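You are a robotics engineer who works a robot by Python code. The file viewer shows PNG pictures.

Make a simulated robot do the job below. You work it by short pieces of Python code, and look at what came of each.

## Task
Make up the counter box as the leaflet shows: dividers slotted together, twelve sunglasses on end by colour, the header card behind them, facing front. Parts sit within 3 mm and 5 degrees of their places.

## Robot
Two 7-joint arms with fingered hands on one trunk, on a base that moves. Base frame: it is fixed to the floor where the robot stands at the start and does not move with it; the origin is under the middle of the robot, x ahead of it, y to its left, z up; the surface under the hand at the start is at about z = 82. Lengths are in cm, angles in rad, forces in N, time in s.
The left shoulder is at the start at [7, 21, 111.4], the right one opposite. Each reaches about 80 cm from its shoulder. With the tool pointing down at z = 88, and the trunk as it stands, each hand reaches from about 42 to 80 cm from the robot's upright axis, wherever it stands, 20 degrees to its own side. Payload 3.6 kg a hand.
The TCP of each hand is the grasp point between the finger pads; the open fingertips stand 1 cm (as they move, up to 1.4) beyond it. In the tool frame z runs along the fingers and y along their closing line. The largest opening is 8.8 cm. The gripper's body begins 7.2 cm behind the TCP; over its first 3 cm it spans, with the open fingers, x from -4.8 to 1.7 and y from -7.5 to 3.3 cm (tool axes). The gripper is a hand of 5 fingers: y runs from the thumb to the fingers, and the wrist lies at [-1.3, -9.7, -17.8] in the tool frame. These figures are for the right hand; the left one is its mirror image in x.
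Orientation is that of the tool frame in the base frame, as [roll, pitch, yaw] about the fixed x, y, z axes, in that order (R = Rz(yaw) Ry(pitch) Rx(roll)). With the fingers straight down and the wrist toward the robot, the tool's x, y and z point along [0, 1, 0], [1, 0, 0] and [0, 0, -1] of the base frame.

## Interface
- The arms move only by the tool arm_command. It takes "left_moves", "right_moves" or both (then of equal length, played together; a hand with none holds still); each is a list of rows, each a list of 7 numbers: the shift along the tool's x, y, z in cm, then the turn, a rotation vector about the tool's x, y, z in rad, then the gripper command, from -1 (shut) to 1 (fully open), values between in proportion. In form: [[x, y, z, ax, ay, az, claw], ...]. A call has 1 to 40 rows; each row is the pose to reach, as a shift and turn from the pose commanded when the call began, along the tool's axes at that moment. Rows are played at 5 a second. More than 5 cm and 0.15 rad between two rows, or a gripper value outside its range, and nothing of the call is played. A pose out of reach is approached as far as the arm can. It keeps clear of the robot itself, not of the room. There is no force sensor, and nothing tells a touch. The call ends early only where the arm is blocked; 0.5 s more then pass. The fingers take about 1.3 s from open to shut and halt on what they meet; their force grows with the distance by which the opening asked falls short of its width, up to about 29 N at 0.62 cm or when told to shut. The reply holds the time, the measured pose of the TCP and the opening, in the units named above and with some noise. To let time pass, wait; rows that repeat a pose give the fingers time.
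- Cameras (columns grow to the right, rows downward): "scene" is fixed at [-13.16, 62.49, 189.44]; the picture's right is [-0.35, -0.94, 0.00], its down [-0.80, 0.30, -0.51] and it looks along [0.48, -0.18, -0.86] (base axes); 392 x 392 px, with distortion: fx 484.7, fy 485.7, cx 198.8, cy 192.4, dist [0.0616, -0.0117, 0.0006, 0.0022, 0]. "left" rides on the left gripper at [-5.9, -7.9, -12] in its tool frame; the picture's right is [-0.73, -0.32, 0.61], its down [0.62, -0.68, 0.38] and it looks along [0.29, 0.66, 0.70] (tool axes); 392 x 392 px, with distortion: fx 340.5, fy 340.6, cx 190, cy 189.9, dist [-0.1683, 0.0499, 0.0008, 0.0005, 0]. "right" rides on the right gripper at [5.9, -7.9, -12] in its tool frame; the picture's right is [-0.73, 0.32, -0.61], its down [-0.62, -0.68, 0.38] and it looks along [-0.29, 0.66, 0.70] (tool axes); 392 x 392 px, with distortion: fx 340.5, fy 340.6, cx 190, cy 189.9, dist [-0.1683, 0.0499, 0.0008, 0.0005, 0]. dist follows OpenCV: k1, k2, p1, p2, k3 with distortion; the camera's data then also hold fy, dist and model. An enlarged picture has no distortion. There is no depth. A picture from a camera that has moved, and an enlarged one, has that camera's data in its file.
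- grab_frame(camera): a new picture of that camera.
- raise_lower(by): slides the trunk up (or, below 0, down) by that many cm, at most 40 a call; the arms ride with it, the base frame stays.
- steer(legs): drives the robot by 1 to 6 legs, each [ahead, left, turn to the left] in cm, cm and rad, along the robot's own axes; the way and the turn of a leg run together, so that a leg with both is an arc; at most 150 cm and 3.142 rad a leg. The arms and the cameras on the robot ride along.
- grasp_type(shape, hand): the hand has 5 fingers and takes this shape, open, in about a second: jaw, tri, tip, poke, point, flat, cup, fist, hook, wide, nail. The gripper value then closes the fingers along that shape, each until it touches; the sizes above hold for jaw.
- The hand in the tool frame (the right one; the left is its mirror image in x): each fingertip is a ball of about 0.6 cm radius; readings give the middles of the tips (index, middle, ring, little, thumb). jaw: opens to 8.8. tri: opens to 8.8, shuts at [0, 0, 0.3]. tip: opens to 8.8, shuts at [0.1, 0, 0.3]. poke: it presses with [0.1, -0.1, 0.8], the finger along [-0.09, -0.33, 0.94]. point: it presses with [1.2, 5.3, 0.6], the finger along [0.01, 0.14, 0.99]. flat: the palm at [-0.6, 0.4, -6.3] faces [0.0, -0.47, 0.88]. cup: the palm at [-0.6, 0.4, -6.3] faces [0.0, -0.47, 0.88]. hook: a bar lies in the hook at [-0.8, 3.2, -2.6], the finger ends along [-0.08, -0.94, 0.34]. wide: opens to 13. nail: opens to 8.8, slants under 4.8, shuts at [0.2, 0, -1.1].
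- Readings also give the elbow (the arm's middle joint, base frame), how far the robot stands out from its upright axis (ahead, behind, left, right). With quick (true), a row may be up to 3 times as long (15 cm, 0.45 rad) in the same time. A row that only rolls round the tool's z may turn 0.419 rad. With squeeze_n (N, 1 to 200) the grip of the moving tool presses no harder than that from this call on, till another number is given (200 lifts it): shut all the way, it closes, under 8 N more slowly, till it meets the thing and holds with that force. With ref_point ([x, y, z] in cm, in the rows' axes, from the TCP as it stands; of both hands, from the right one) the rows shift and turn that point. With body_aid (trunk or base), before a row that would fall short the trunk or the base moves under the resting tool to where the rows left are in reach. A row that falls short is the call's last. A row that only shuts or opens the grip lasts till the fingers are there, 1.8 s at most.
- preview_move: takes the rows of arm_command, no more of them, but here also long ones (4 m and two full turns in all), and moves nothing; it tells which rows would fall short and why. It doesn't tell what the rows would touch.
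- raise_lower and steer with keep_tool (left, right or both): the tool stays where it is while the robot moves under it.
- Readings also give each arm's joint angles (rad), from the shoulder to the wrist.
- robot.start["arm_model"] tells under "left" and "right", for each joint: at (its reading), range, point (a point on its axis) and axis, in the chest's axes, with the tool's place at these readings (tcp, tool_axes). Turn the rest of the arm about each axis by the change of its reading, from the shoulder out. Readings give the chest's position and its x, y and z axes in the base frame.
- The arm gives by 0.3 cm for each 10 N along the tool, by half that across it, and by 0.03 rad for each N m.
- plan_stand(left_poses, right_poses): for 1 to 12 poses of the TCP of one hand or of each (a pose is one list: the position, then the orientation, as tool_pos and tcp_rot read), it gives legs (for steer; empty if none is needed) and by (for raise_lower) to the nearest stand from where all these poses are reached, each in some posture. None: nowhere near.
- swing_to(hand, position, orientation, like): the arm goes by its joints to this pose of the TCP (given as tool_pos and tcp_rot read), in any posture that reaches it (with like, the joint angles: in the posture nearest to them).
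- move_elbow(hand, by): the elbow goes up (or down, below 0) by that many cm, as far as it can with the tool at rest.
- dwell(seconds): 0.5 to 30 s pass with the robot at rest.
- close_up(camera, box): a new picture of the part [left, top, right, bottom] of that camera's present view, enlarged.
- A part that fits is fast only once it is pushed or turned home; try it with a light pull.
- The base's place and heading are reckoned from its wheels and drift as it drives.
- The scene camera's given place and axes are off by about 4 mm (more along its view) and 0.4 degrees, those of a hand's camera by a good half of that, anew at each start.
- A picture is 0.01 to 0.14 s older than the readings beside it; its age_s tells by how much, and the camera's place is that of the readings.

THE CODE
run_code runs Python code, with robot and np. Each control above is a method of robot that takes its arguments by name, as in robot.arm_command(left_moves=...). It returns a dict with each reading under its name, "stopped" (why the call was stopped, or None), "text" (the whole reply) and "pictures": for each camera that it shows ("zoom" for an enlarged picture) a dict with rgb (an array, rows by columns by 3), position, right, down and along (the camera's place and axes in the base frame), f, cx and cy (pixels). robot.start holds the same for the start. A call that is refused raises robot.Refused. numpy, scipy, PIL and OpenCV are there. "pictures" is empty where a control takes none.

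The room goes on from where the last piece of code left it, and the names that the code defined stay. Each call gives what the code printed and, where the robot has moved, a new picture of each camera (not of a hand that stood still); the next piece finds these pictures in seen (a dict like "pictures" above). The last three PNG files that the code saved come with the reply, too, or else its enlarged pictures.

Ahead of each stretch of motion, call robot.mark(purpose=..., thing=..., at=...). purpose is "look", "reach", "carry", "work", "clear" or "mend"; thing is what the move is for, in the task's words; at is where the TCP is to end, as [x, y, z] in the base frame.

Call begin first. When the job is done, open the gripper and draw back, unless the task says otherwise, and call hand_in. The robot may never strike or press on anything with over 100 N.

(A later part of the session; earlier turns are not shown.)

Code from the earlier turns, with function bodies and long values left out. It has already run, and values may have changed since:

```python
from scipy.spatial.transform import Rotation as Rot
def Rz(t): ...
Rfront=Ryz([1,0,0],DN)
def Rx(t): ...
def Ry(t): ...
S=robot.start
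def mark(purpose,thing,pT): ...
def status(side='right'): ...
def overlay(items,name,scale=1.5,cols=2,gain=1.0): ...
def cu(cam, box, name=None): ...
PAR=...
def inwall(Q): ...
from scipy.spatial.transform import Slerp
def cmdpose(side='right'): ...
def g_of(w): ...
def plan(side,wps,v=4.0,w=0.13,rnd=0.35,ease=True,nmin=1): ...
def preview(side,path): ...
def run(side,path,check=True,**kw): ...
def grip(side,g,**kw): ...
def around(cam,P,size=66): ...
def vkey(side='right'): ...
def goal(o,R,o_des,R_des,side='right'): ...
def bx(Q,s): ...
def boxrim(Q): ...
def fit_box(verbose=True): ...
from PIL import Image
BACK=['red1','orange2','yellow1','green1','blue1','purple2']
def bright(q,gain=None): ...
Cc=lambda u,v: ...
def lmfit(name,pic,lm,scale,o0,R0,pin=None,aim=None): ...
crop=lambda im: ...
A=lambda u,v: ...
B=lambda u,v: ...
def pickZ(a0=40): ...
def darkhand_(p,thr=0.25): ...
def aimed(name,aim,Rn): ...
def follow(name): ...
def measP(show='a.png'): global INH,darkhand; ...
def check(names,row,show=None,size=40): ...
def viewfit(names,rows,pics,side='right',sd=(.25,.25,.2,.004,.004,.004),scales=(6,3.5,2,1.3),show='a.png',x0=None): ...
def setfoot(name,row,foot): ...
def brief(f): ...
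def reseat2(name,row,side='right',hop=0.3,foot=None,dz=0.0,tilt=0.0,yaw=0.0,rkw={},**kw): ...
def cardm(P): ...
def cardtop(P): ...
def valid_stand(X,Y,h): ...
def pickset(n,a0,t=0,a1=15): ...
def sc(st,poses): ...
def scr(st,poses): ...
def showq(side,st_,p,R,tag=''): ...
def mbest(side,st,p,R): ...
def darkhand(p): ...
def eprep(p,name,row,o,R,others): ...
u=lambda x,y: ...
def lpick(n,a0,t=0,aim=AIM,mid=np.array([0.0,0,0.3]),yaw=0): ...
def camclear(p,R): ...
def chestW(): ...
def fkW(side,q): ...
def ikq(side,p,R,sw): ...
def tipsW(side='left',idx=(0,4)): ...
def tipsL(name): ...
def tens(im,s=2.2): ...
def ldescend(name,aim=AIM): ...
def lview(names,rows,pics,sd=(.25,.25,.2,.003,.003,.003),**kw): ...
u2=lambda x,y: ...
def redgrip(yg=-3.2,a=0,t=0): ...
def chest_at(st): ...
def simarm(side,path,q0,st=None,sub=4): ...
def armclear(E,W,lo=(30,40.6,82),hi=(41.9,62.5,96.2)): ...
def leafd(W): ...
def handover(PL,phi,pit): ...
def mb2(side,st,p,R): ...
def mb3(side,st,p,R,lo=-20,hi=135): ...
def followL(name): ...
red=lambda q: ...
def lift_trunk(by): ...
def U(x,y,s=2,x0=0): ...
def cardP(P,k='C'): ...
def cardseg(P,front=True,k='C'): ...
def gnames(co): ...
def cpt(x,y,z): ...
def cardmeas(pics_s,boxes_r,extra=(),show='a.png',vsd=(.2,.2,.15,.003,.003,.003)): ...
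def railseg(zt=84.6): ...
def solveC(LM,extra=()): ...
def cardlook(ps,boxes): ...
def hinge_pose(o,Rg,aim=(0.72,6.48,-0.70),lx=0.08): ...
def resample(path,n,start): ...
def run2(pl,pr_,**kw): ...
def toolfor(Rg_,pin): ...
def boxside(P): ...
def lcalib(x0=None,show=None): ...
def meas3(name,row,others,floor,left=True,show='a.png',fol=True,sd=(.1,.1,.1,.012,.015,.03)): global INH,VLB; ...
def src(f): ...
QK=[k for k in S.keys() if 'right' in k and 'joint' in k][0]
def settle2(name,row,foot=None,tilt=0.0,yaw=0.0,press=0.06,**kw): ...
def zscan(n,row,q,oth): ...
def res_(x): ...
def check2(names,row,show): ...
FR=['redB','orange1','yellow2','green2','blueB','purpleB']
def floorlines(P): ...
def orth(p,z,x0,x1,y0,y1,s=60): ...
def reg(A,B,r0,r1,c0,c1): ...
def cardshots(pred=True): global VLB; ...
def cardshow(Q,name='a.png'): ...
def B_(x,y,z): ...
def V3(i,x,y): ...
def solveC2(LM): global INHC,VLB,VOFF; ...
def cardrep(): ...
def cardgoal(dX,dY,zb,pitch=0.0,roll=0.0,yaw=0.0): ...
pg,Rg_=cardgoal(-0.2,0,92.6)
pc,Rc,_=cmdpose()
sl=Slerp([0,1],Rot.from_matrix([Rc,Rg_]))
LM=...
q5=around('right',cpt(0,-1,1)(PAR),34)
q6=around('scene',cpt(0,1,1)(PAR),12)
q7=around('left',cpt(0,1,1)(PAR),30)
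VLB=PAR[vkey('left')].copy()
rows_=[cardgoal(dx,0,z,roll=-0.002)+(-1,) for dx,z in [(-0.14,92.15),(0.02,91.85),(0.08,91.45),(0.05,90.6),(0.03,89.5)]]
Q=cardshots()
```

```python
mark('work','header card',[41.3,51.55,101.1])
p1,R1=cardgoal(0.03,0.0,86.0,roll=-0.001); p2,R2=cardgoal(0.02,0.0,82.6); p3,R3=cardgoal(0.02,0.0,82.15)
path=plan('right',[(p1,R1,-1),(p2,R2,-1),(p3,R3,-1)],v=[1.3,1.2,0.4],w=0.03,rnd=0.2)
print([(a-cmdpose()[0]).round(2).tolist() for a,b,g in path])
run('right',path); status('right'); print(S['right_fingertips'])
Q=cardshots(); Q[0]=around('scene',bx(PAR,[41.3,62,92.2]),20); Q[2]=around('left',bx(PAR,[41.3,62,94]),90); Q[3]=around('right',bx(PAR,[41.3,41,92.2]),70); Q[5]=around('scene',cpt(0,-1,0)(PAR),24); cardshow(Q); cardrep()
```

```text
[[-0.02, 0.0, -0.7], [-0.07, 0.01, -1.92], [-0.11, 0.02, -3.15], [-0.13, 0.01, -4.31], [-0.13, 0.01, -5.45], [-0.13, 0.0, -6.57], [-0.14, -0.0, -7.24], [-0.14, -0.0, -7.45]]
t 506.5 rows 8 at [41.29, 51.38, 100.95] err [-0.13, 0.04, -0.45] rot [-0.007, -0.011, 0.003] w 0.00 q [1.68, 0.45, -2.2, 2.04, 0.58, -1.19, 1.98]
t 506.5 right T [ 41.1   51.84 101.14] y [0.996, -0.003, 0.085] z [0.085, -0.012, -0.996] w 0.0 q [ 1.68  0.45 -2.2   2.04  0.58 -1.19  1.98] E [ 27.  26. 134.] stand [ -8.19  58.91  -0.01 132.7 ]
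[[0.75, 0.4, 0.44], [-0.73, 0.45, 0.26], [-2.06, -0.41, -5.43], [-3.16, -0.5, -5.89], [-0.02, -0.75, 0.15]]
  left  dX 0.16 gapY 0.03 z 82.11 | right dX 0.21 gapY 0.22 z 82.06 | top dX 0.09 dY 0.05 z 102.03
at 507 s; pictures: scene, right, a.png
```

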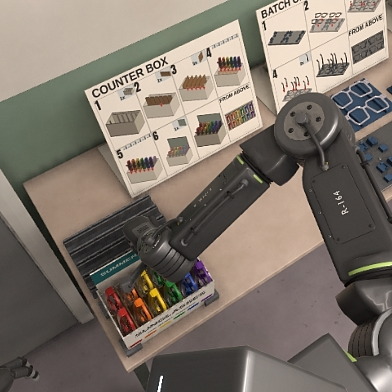

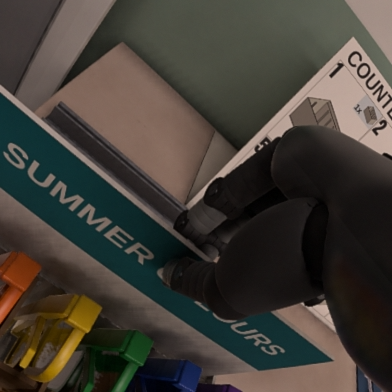

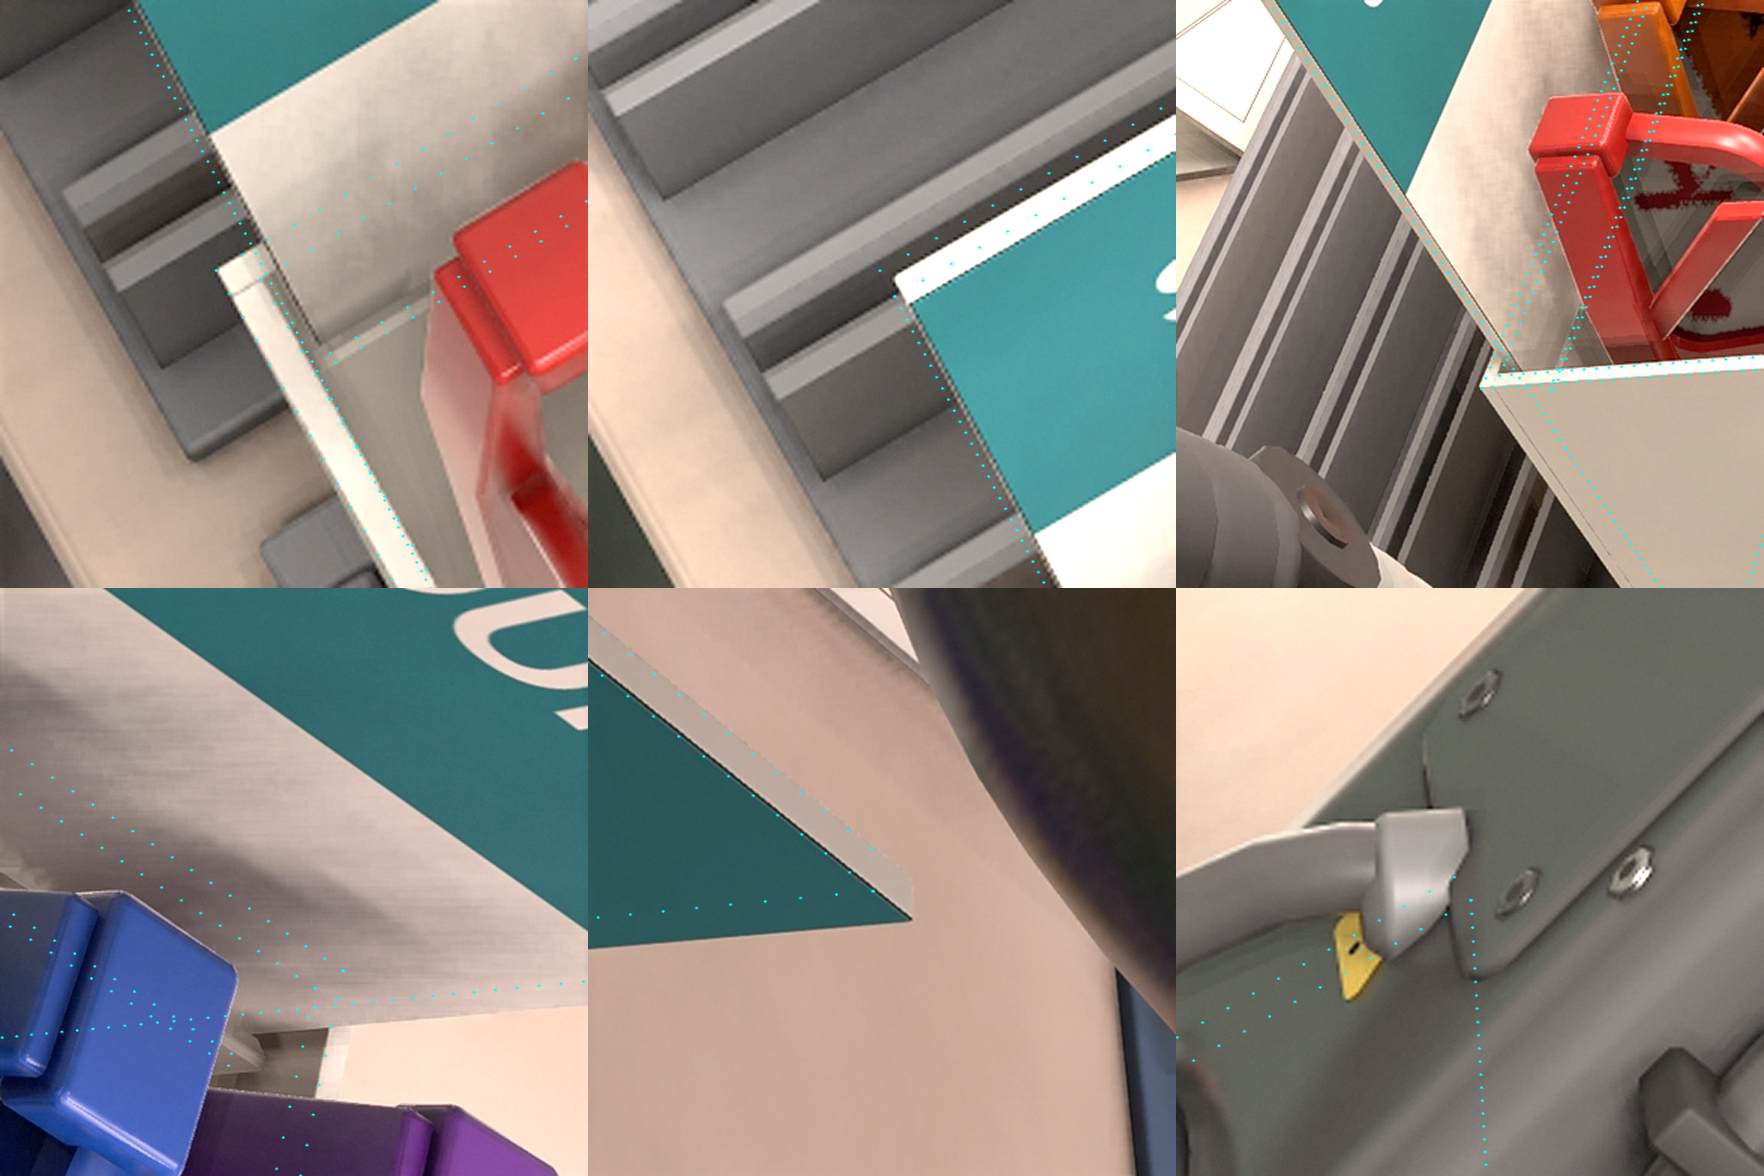

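```python
pc,Rc,_=cmdpose(); pend=np.array([36.0,27.0,112.0]); Rend=Rz(0.35)@Ry(-0.15)@Rfront
mark('clear','header card',pend)
grip('right',g_of(2.2))
sl=Slerp([0,1],Rot.from_matrix([Rc,Rend]))
path=plan('right',[(pc+[0,0,5.5],Rc,None),([39.5,42,110.5],sl(0.4).as_matrix(),None),(pend,Rend,None)],v=[1.8,3.5,3.8],w=0.12,rnd=0.3)
n=len(path); path=[(a,b,g_of(2.2) if i<3 else min(1.0,g_of(2.2)+(1-g_of(2.2))*(i-2)/(n-4))) for i,(a,b,_) in enumerate(path)]
print([(a.round(1).tolist(),round(g,2)) for a,b,g in path]); print(preview('right',path))
for q_,E,W,e in simarm('right',path,S[QK])[::3]: print(q_.round(2),E.round(0),W.round(0),round(e,2))
Q=[around('scene',bx(PAR,[41.3,62,92.2]),20),around('scene',cpt(0,1,0)(PAR),24),cu('right',[100,150,300,350])]; cardshow(Q)
```

```text
t 508.2 rows 1 at [41.3, 51.36, 100.93] err [-0.11, 0.02, -0.47] rot [-0.009, -0.009, 0.002] w 2.21 q [1.68, 0.45, -2.2, 2.04, 0.58, -1.19, 1.98]
[([41.4, 51.3, 102.1], -0.5), ([41.4, 51.3, 103.7], -0.5), ([41.4, 51.3, 105.4], -0.5), ([41.3, 50.7, 107.0], -0.31), ([40.7, 48.1, 108.2], -0.12), ([40.1, 45.0, 109.3], 0.06), ([39.5, 42.0, 110.4], 0.25), ([38.7, 38.6, 110.8], 0.44), ([37.9, 35.1, 111.2], 0.62), ([37.1, 31.7, 111.5], 0.81), ([36.3, 28.4, 111.9], 1.0), ([36.0, 27.0, 112.0], 1.0)]
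every row is in reach
[ 1.7   0.46 -2.18  2.04  0.63 -1.18  1.95] [ 28.  26. 135.] [ 30.  50. 119.] 0.0
[ 1.82  0.52 -2.14  2.11  0.74 -1.19  1.88] [ 26.  24. 138.] [ 30.  49. 124.] 0.0
[ 2.    0.9  -2.27  2.31  0.68 -0.99  1.61] [ 19.  14. 139.] [ 28.  39. 127.] 0.0
[ 2.26  1.4  -2.49  2.33  0.86 -0.74  0.93] [  6.   7. 135.] [ 26.  27. 128.] 0.0
at 508 s; pictures: scene, right, a.png
```

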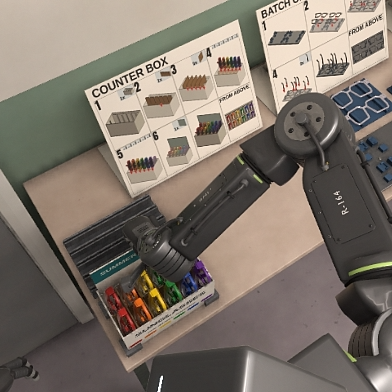

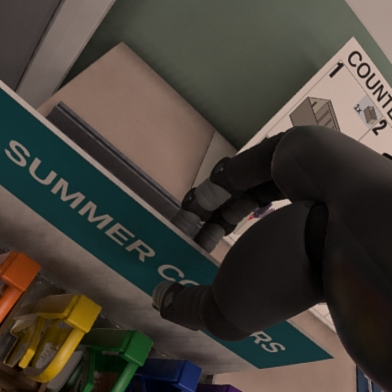

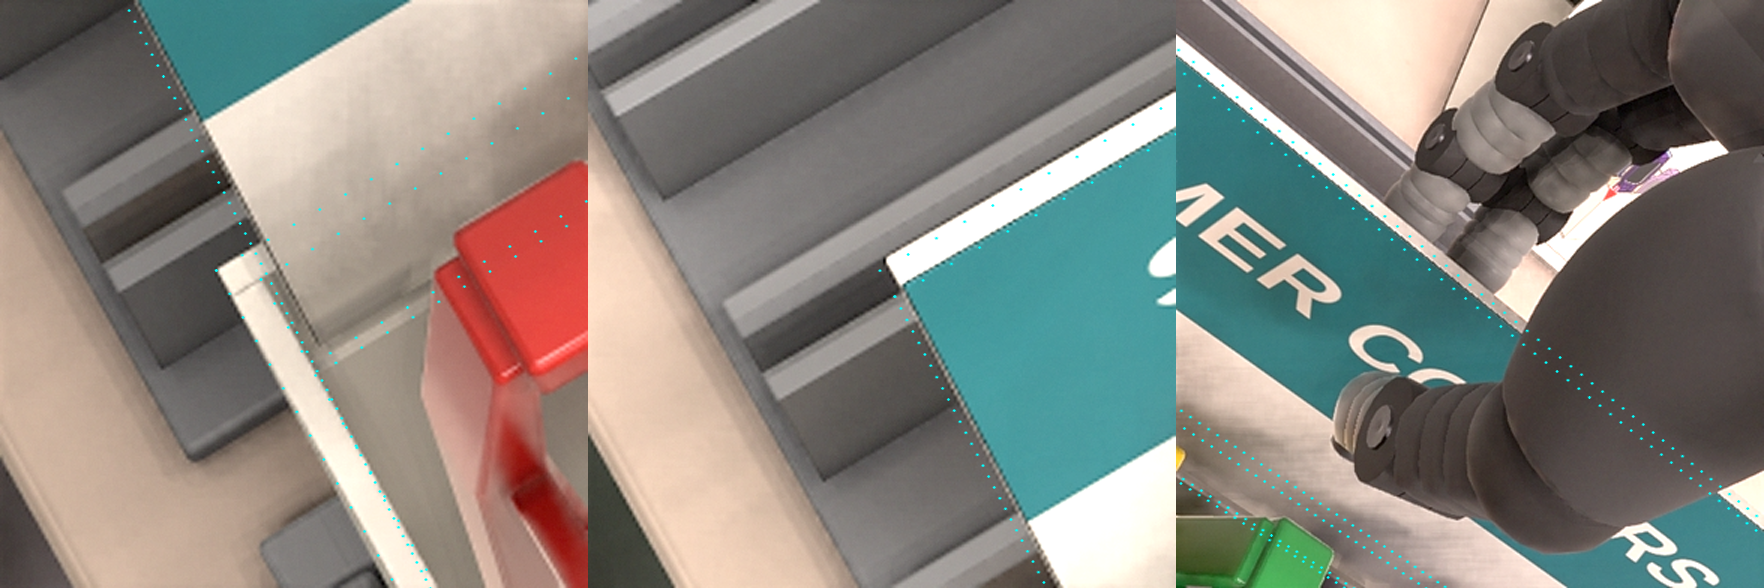

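```python
pend=np.array([43.0,31.0,111.0]); Rend=Rz(0.15)@Ry(-0.12)@Rfront; sl=Slerp([0,1],Rot.from_matrix([Rc,Rend]))
mark('clear','header card',pend)
path=plan('right',[(pc+[0,0,5.5],Rc,None),([41.8,43,109.8],sl(0.4).as_matrix(),None),(pend,Rend,None)],v=[1.8,3.5,3.8],w=0.12,rnd=0.3)
n=len(path); path=[(a,b,g_of(2.2) if i<3 else min(1.0,g_of(2.2)+(1-g_of(2.2))*(i-2)/(n-4))) for i,(a,b,_) in enumerate(path)]
print(simarm('right',path,S[QK])[-1])
run('right',path); status('right')
q=cu('scene',[70,215,235,380]); Image.fromarray(q['rgb']).resize((980,980),Image.LANCZOS).save('a.png')
Image.fromarray(cu('left',[100,0,392,292])['rgb']).resize((784,784),Image.LANCZOS).save('b.png')
```

```text
(array([ 2.14,  1.18, -2.41,  2.13,  0.84, -0.72,  1.15]), array([ 11.41,   9.51, 137.89]), array([ 31.57,  28.01, 127.49]), np.float64(0.002453121563454363))
t 511.6 rows 10 at [42.77, 31.08, 110.64] err [-0.23, 0.08, -0.36] rot [-0.003, -0.008, -0.004] w 8.56 q [1.89, 1.26, -2.13, 2.15, 0.82, -0.8, 1.07]
t 511.6 right T [ 42.58  31.54 110.83] y [0.981, 0.145, 0.127] z [0.126, 0.015, -0.992] w 8.56 q [ 1.89  1.26 -2.13  2.15  0.82 -0.8   1.07] E [ 11.   9. 135.] stand [ -8.2   58.91  -0.01 132.83]
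at 512 s; pictures: scene, right, a.png, b.png
```

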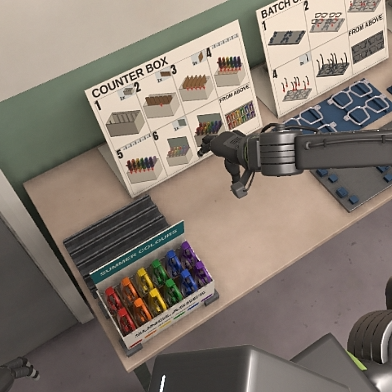

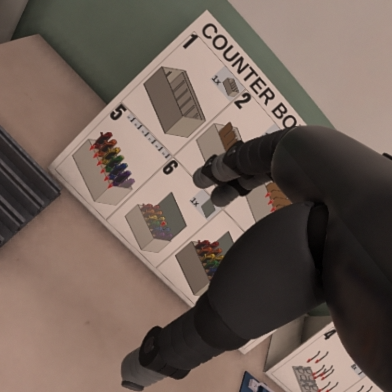

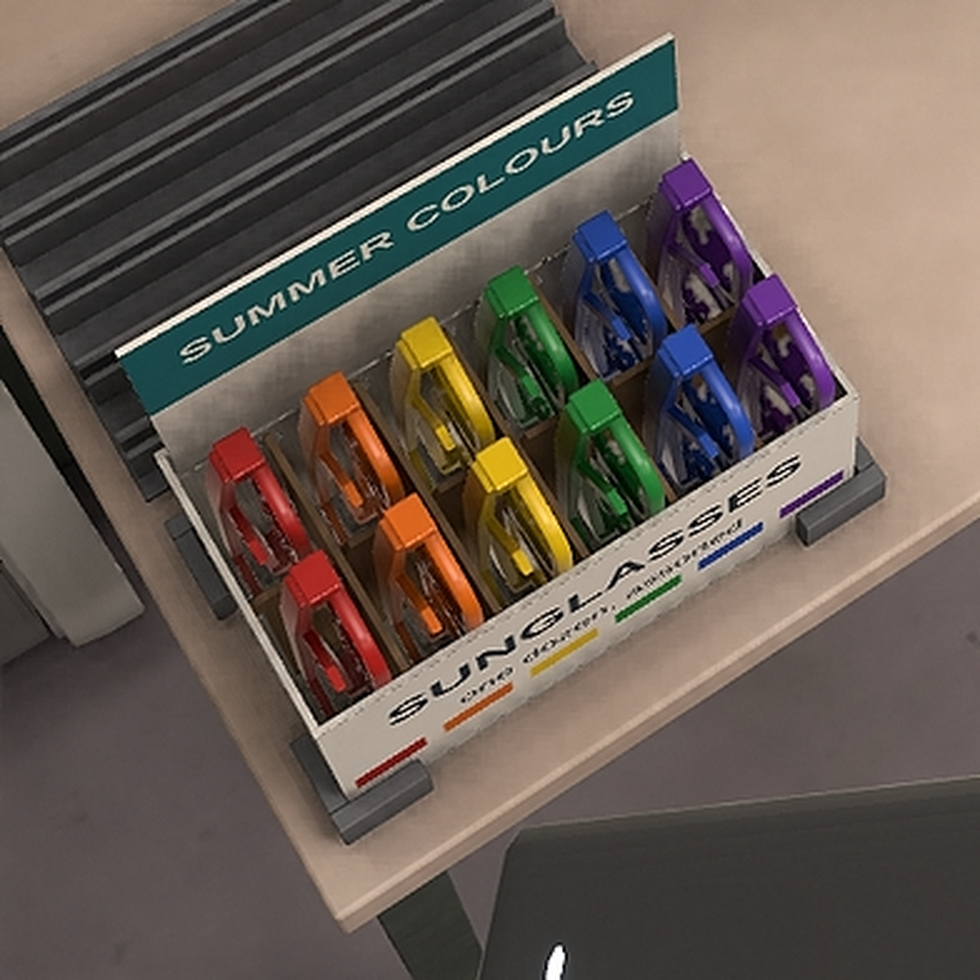

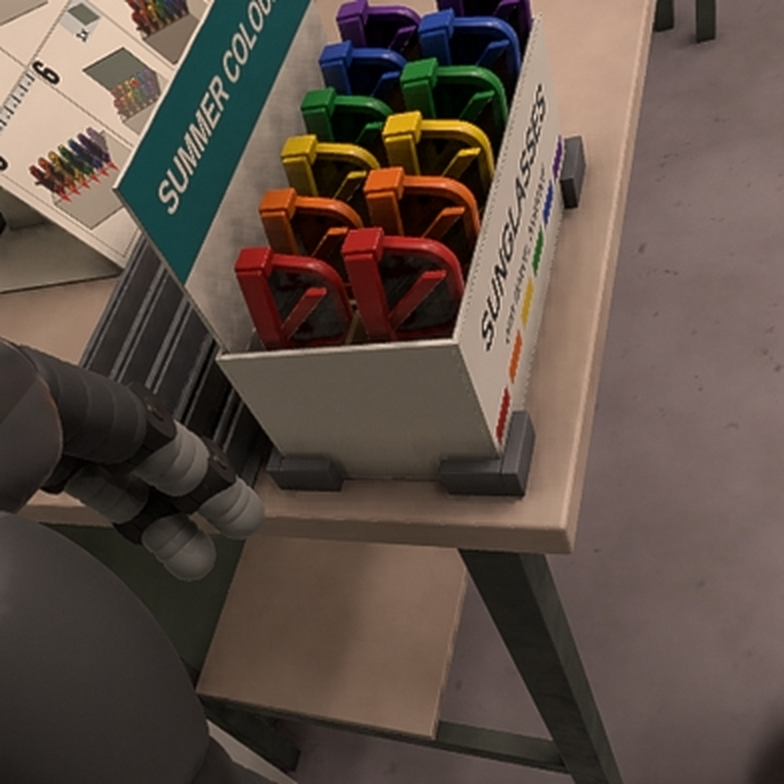

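```python
fit_box(False); print('box',PAR['bp'].round(3))
check2(FR,'front','c.png'); check2(BACK,'back','c.png')
PAR['C']=np.r_[41.42,51.52,102.12,0,0.005,-0.004]; PAR[vkey('left')]=VLB
Q=[around('scene',cpt(0,1,0)(PAR),16),around('scene',cpt(0,-1,0)(PAR),16),around('left',cpt(0,1,0)(PAR),50),around('left',bx(PAR,[41.3,62,92.2]),50),around('scene',bx(PAR,[41.3,62,92.2]),16),around('scene',bx(PAR,[41.3,41,93]),16)]
cardshow(Q,'a.png')
Image.fromarray(np.hstack([cu('scene',[160,100,225,165])['rgb'],cu('right',[150,205,260,315])['rgb'],cu('right',[105,150,225,270])['rgb']])).resize((1764,588),Image.LANCZOS).save('b.png')
Image.fromarray(cu('scene',[262,70,392,200])['rgb']).resize((784,784),Image.LANCZOS).save('c.png')
```

```text
box [-0.06  0.06 -0.01]
redB     foot [ 0.38 -0.01  0.  ] top [-0.55  0.03  0.01] centre [-0.11 -0.   -0.06] |0.12| turn [-0.2 -4.   0.6] tot 4.1 gap 0.17 score 0.60
orange1  foot [0.47 0.03 0.  ] top [-0.58  0.04  0.01] centre [-0.08  0.02 -0.07] |0.11| turn [-0.1 -4.5  0.9] tot 4.6 gap 0.17 score 0.63
yellow2  foot [0.36 0.05 0.  ] top [-0.54  0.09  0.02] centre [-0.11  0.06 -0.05] |0.14| turn [-0.2 -3.9  0.5] tot 3.9 gap 0.17 score 0.63
green2   foot [ 0.28 -0.12  0.01] top [-0.5  -0.02  0.02] centre [-0.13 -0.08 -0.04] |0.16| turn [-0.4 -3.4  0.7] tot 3.5 gap 0.18 score 0.56
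blueB    foot [ 0.24 -0.23  0.01] top [-0.54 -0.09  0.02] centre [-0.17 -0.17 -0.04] |0.24| turn [-0.6 -3.4  0.4] tot 3.4 gap 0.14 score 0.54
purpleB  foot [ 0.2  -0.08  0.01] top [-0.56  0.07  0.02] centre [-0.19  0.02 -0.04] |0.19| turn [-0.7 -3.3 -1.3] tot 3.6 gap 0.09 score 0.52
red1     foot [0.29 0.1  0.  ] top [-0.79  0.14  0.01] centre [-0.28  0.11 -0.07] |0.31| turn [-0.2 -4.6  0.5] tot 4.7 gap 0.03 score 0.56
orange2  foot [0.38 0.07 0.  ] top [-0.79  0.09  0.01] centre [-0.23  0.09 -0.07] |0.25| turn [-0.1 -5.  -0.3] tot 5.0 gap 0.05 score 0.59
yellow1  foot [0.32 0.05 0.  ] top [-0.77  0.03  0.01] centre [-0.23  0.06 -0.07] |0.25| turn [ 0.1 -4.7 -1.1] tot 4.8 gap 0.04 score 0.57
green1   foot [0.28 0.13 0.  ] top [-0.78  0.2   0.01] centre [-0.26  0.18 -0.07] |0.33| turn [-0.3 -4.6 -1.1] tot 4.7 gap 0.02 score 0.54
blue1    foot [ 0.2  -0.03  0.01] top [-0.7   0.14  0.02] centre [-0.26  0.07 -0.05] |0.28| turn [-0.7 -3.9 -0.5] tot 4.0 gap 0.05 score 0.51
purple2  foot [ 0.18 -0.01  0.01] top [-0.65  0.13  0.02] centre [-0.26  0.05 -0.05] |0.27| turn [-0.6 -3.6  0.7] tot 3.7 gap 0.09 score 0.51
at 512 s; pictures: a.png, b.png, c.png
```

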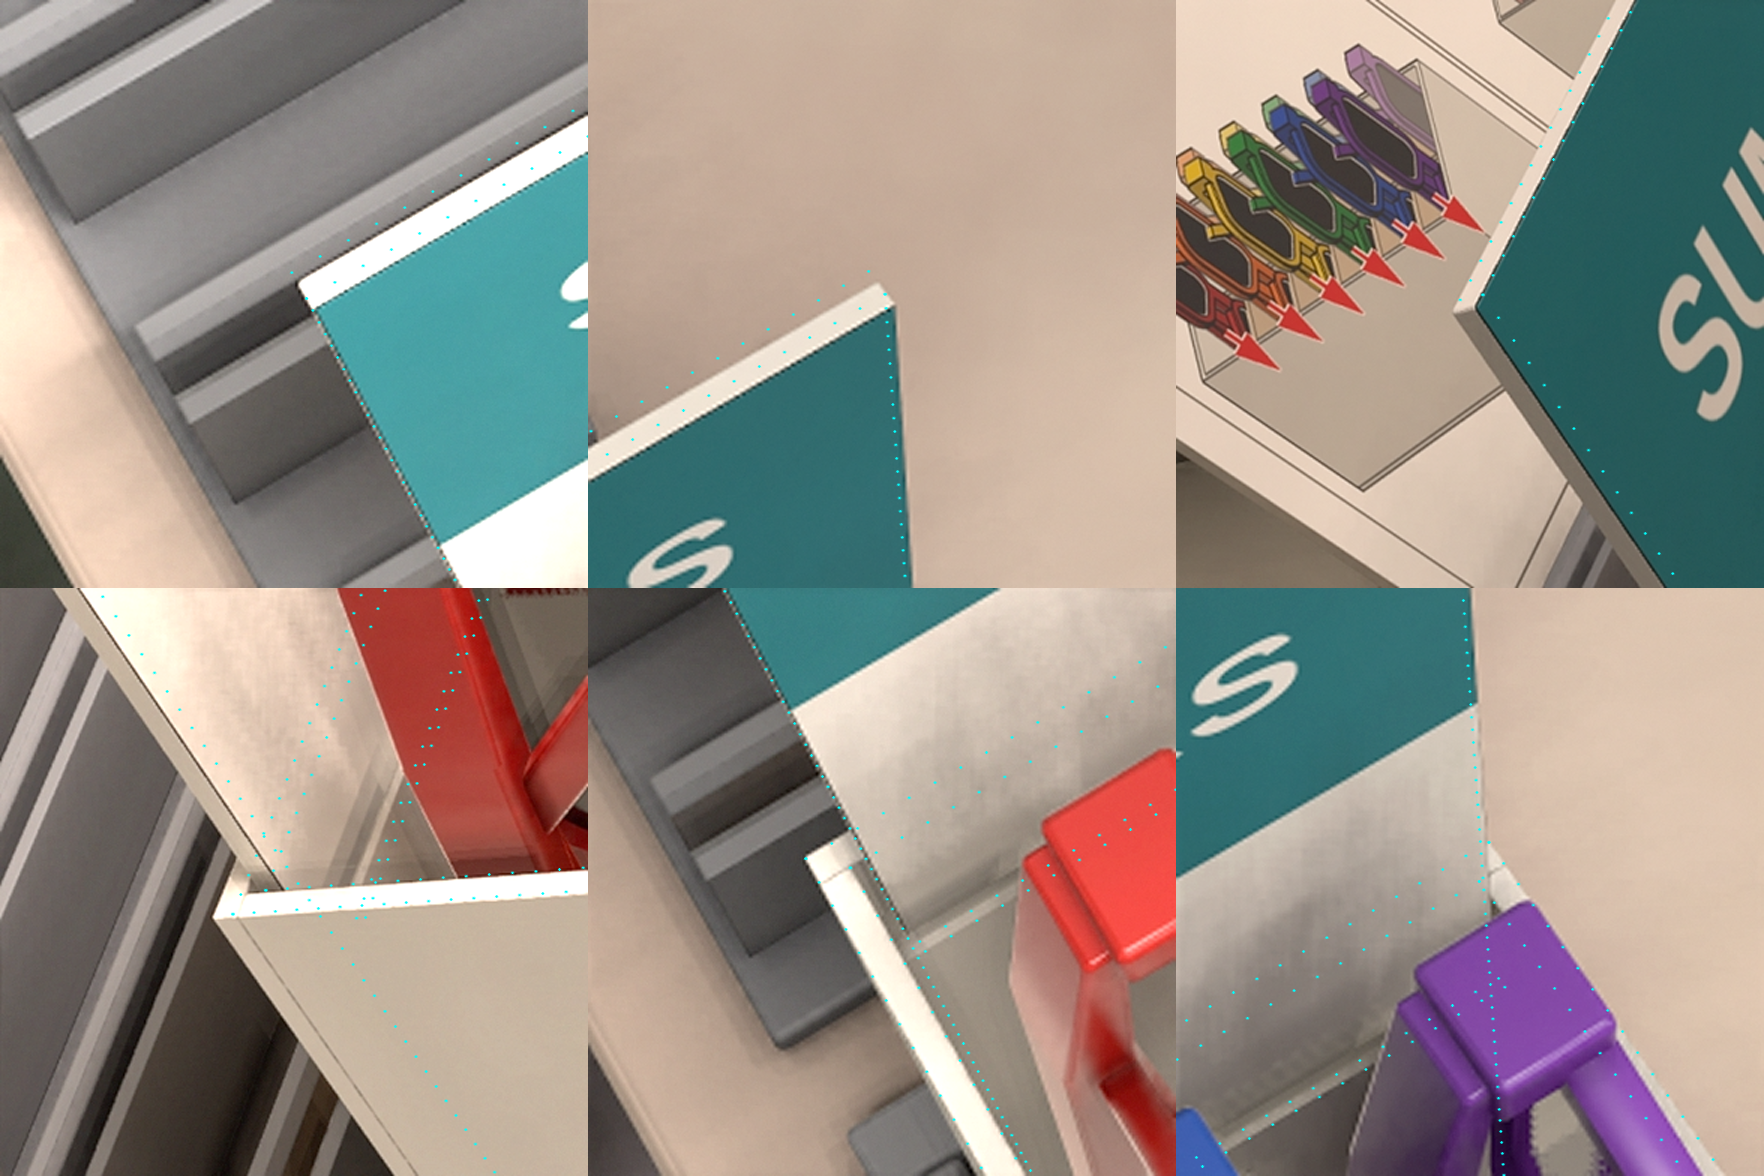

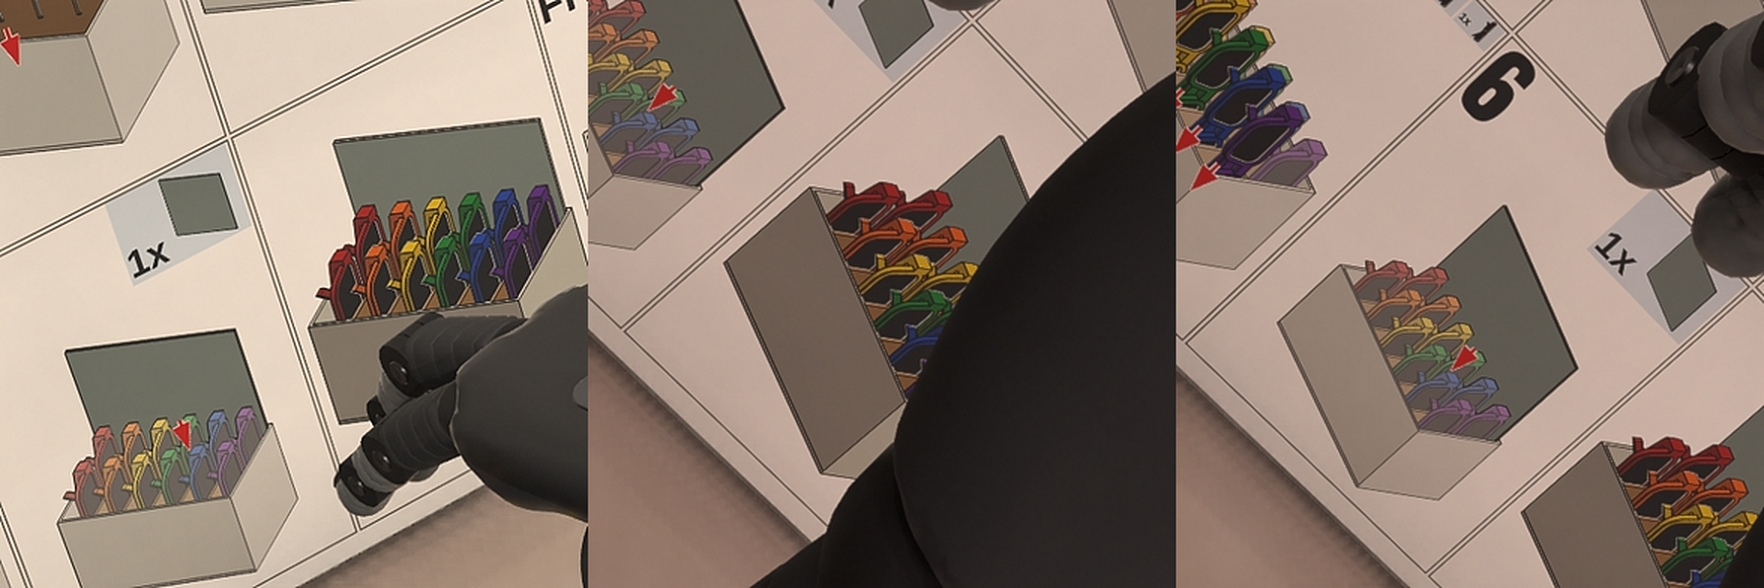

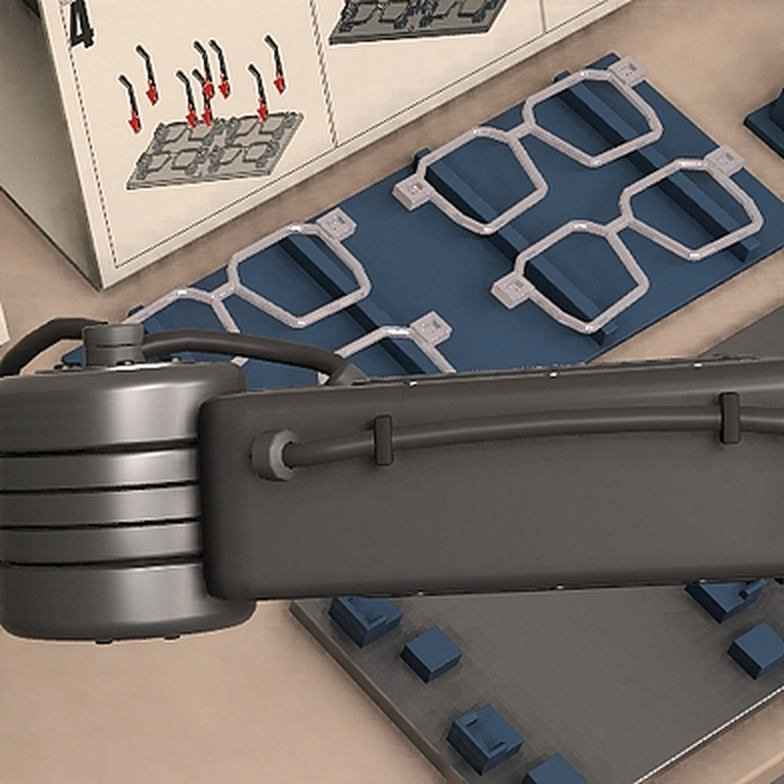

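Request:
hand_in()

```text
Handed in.
```

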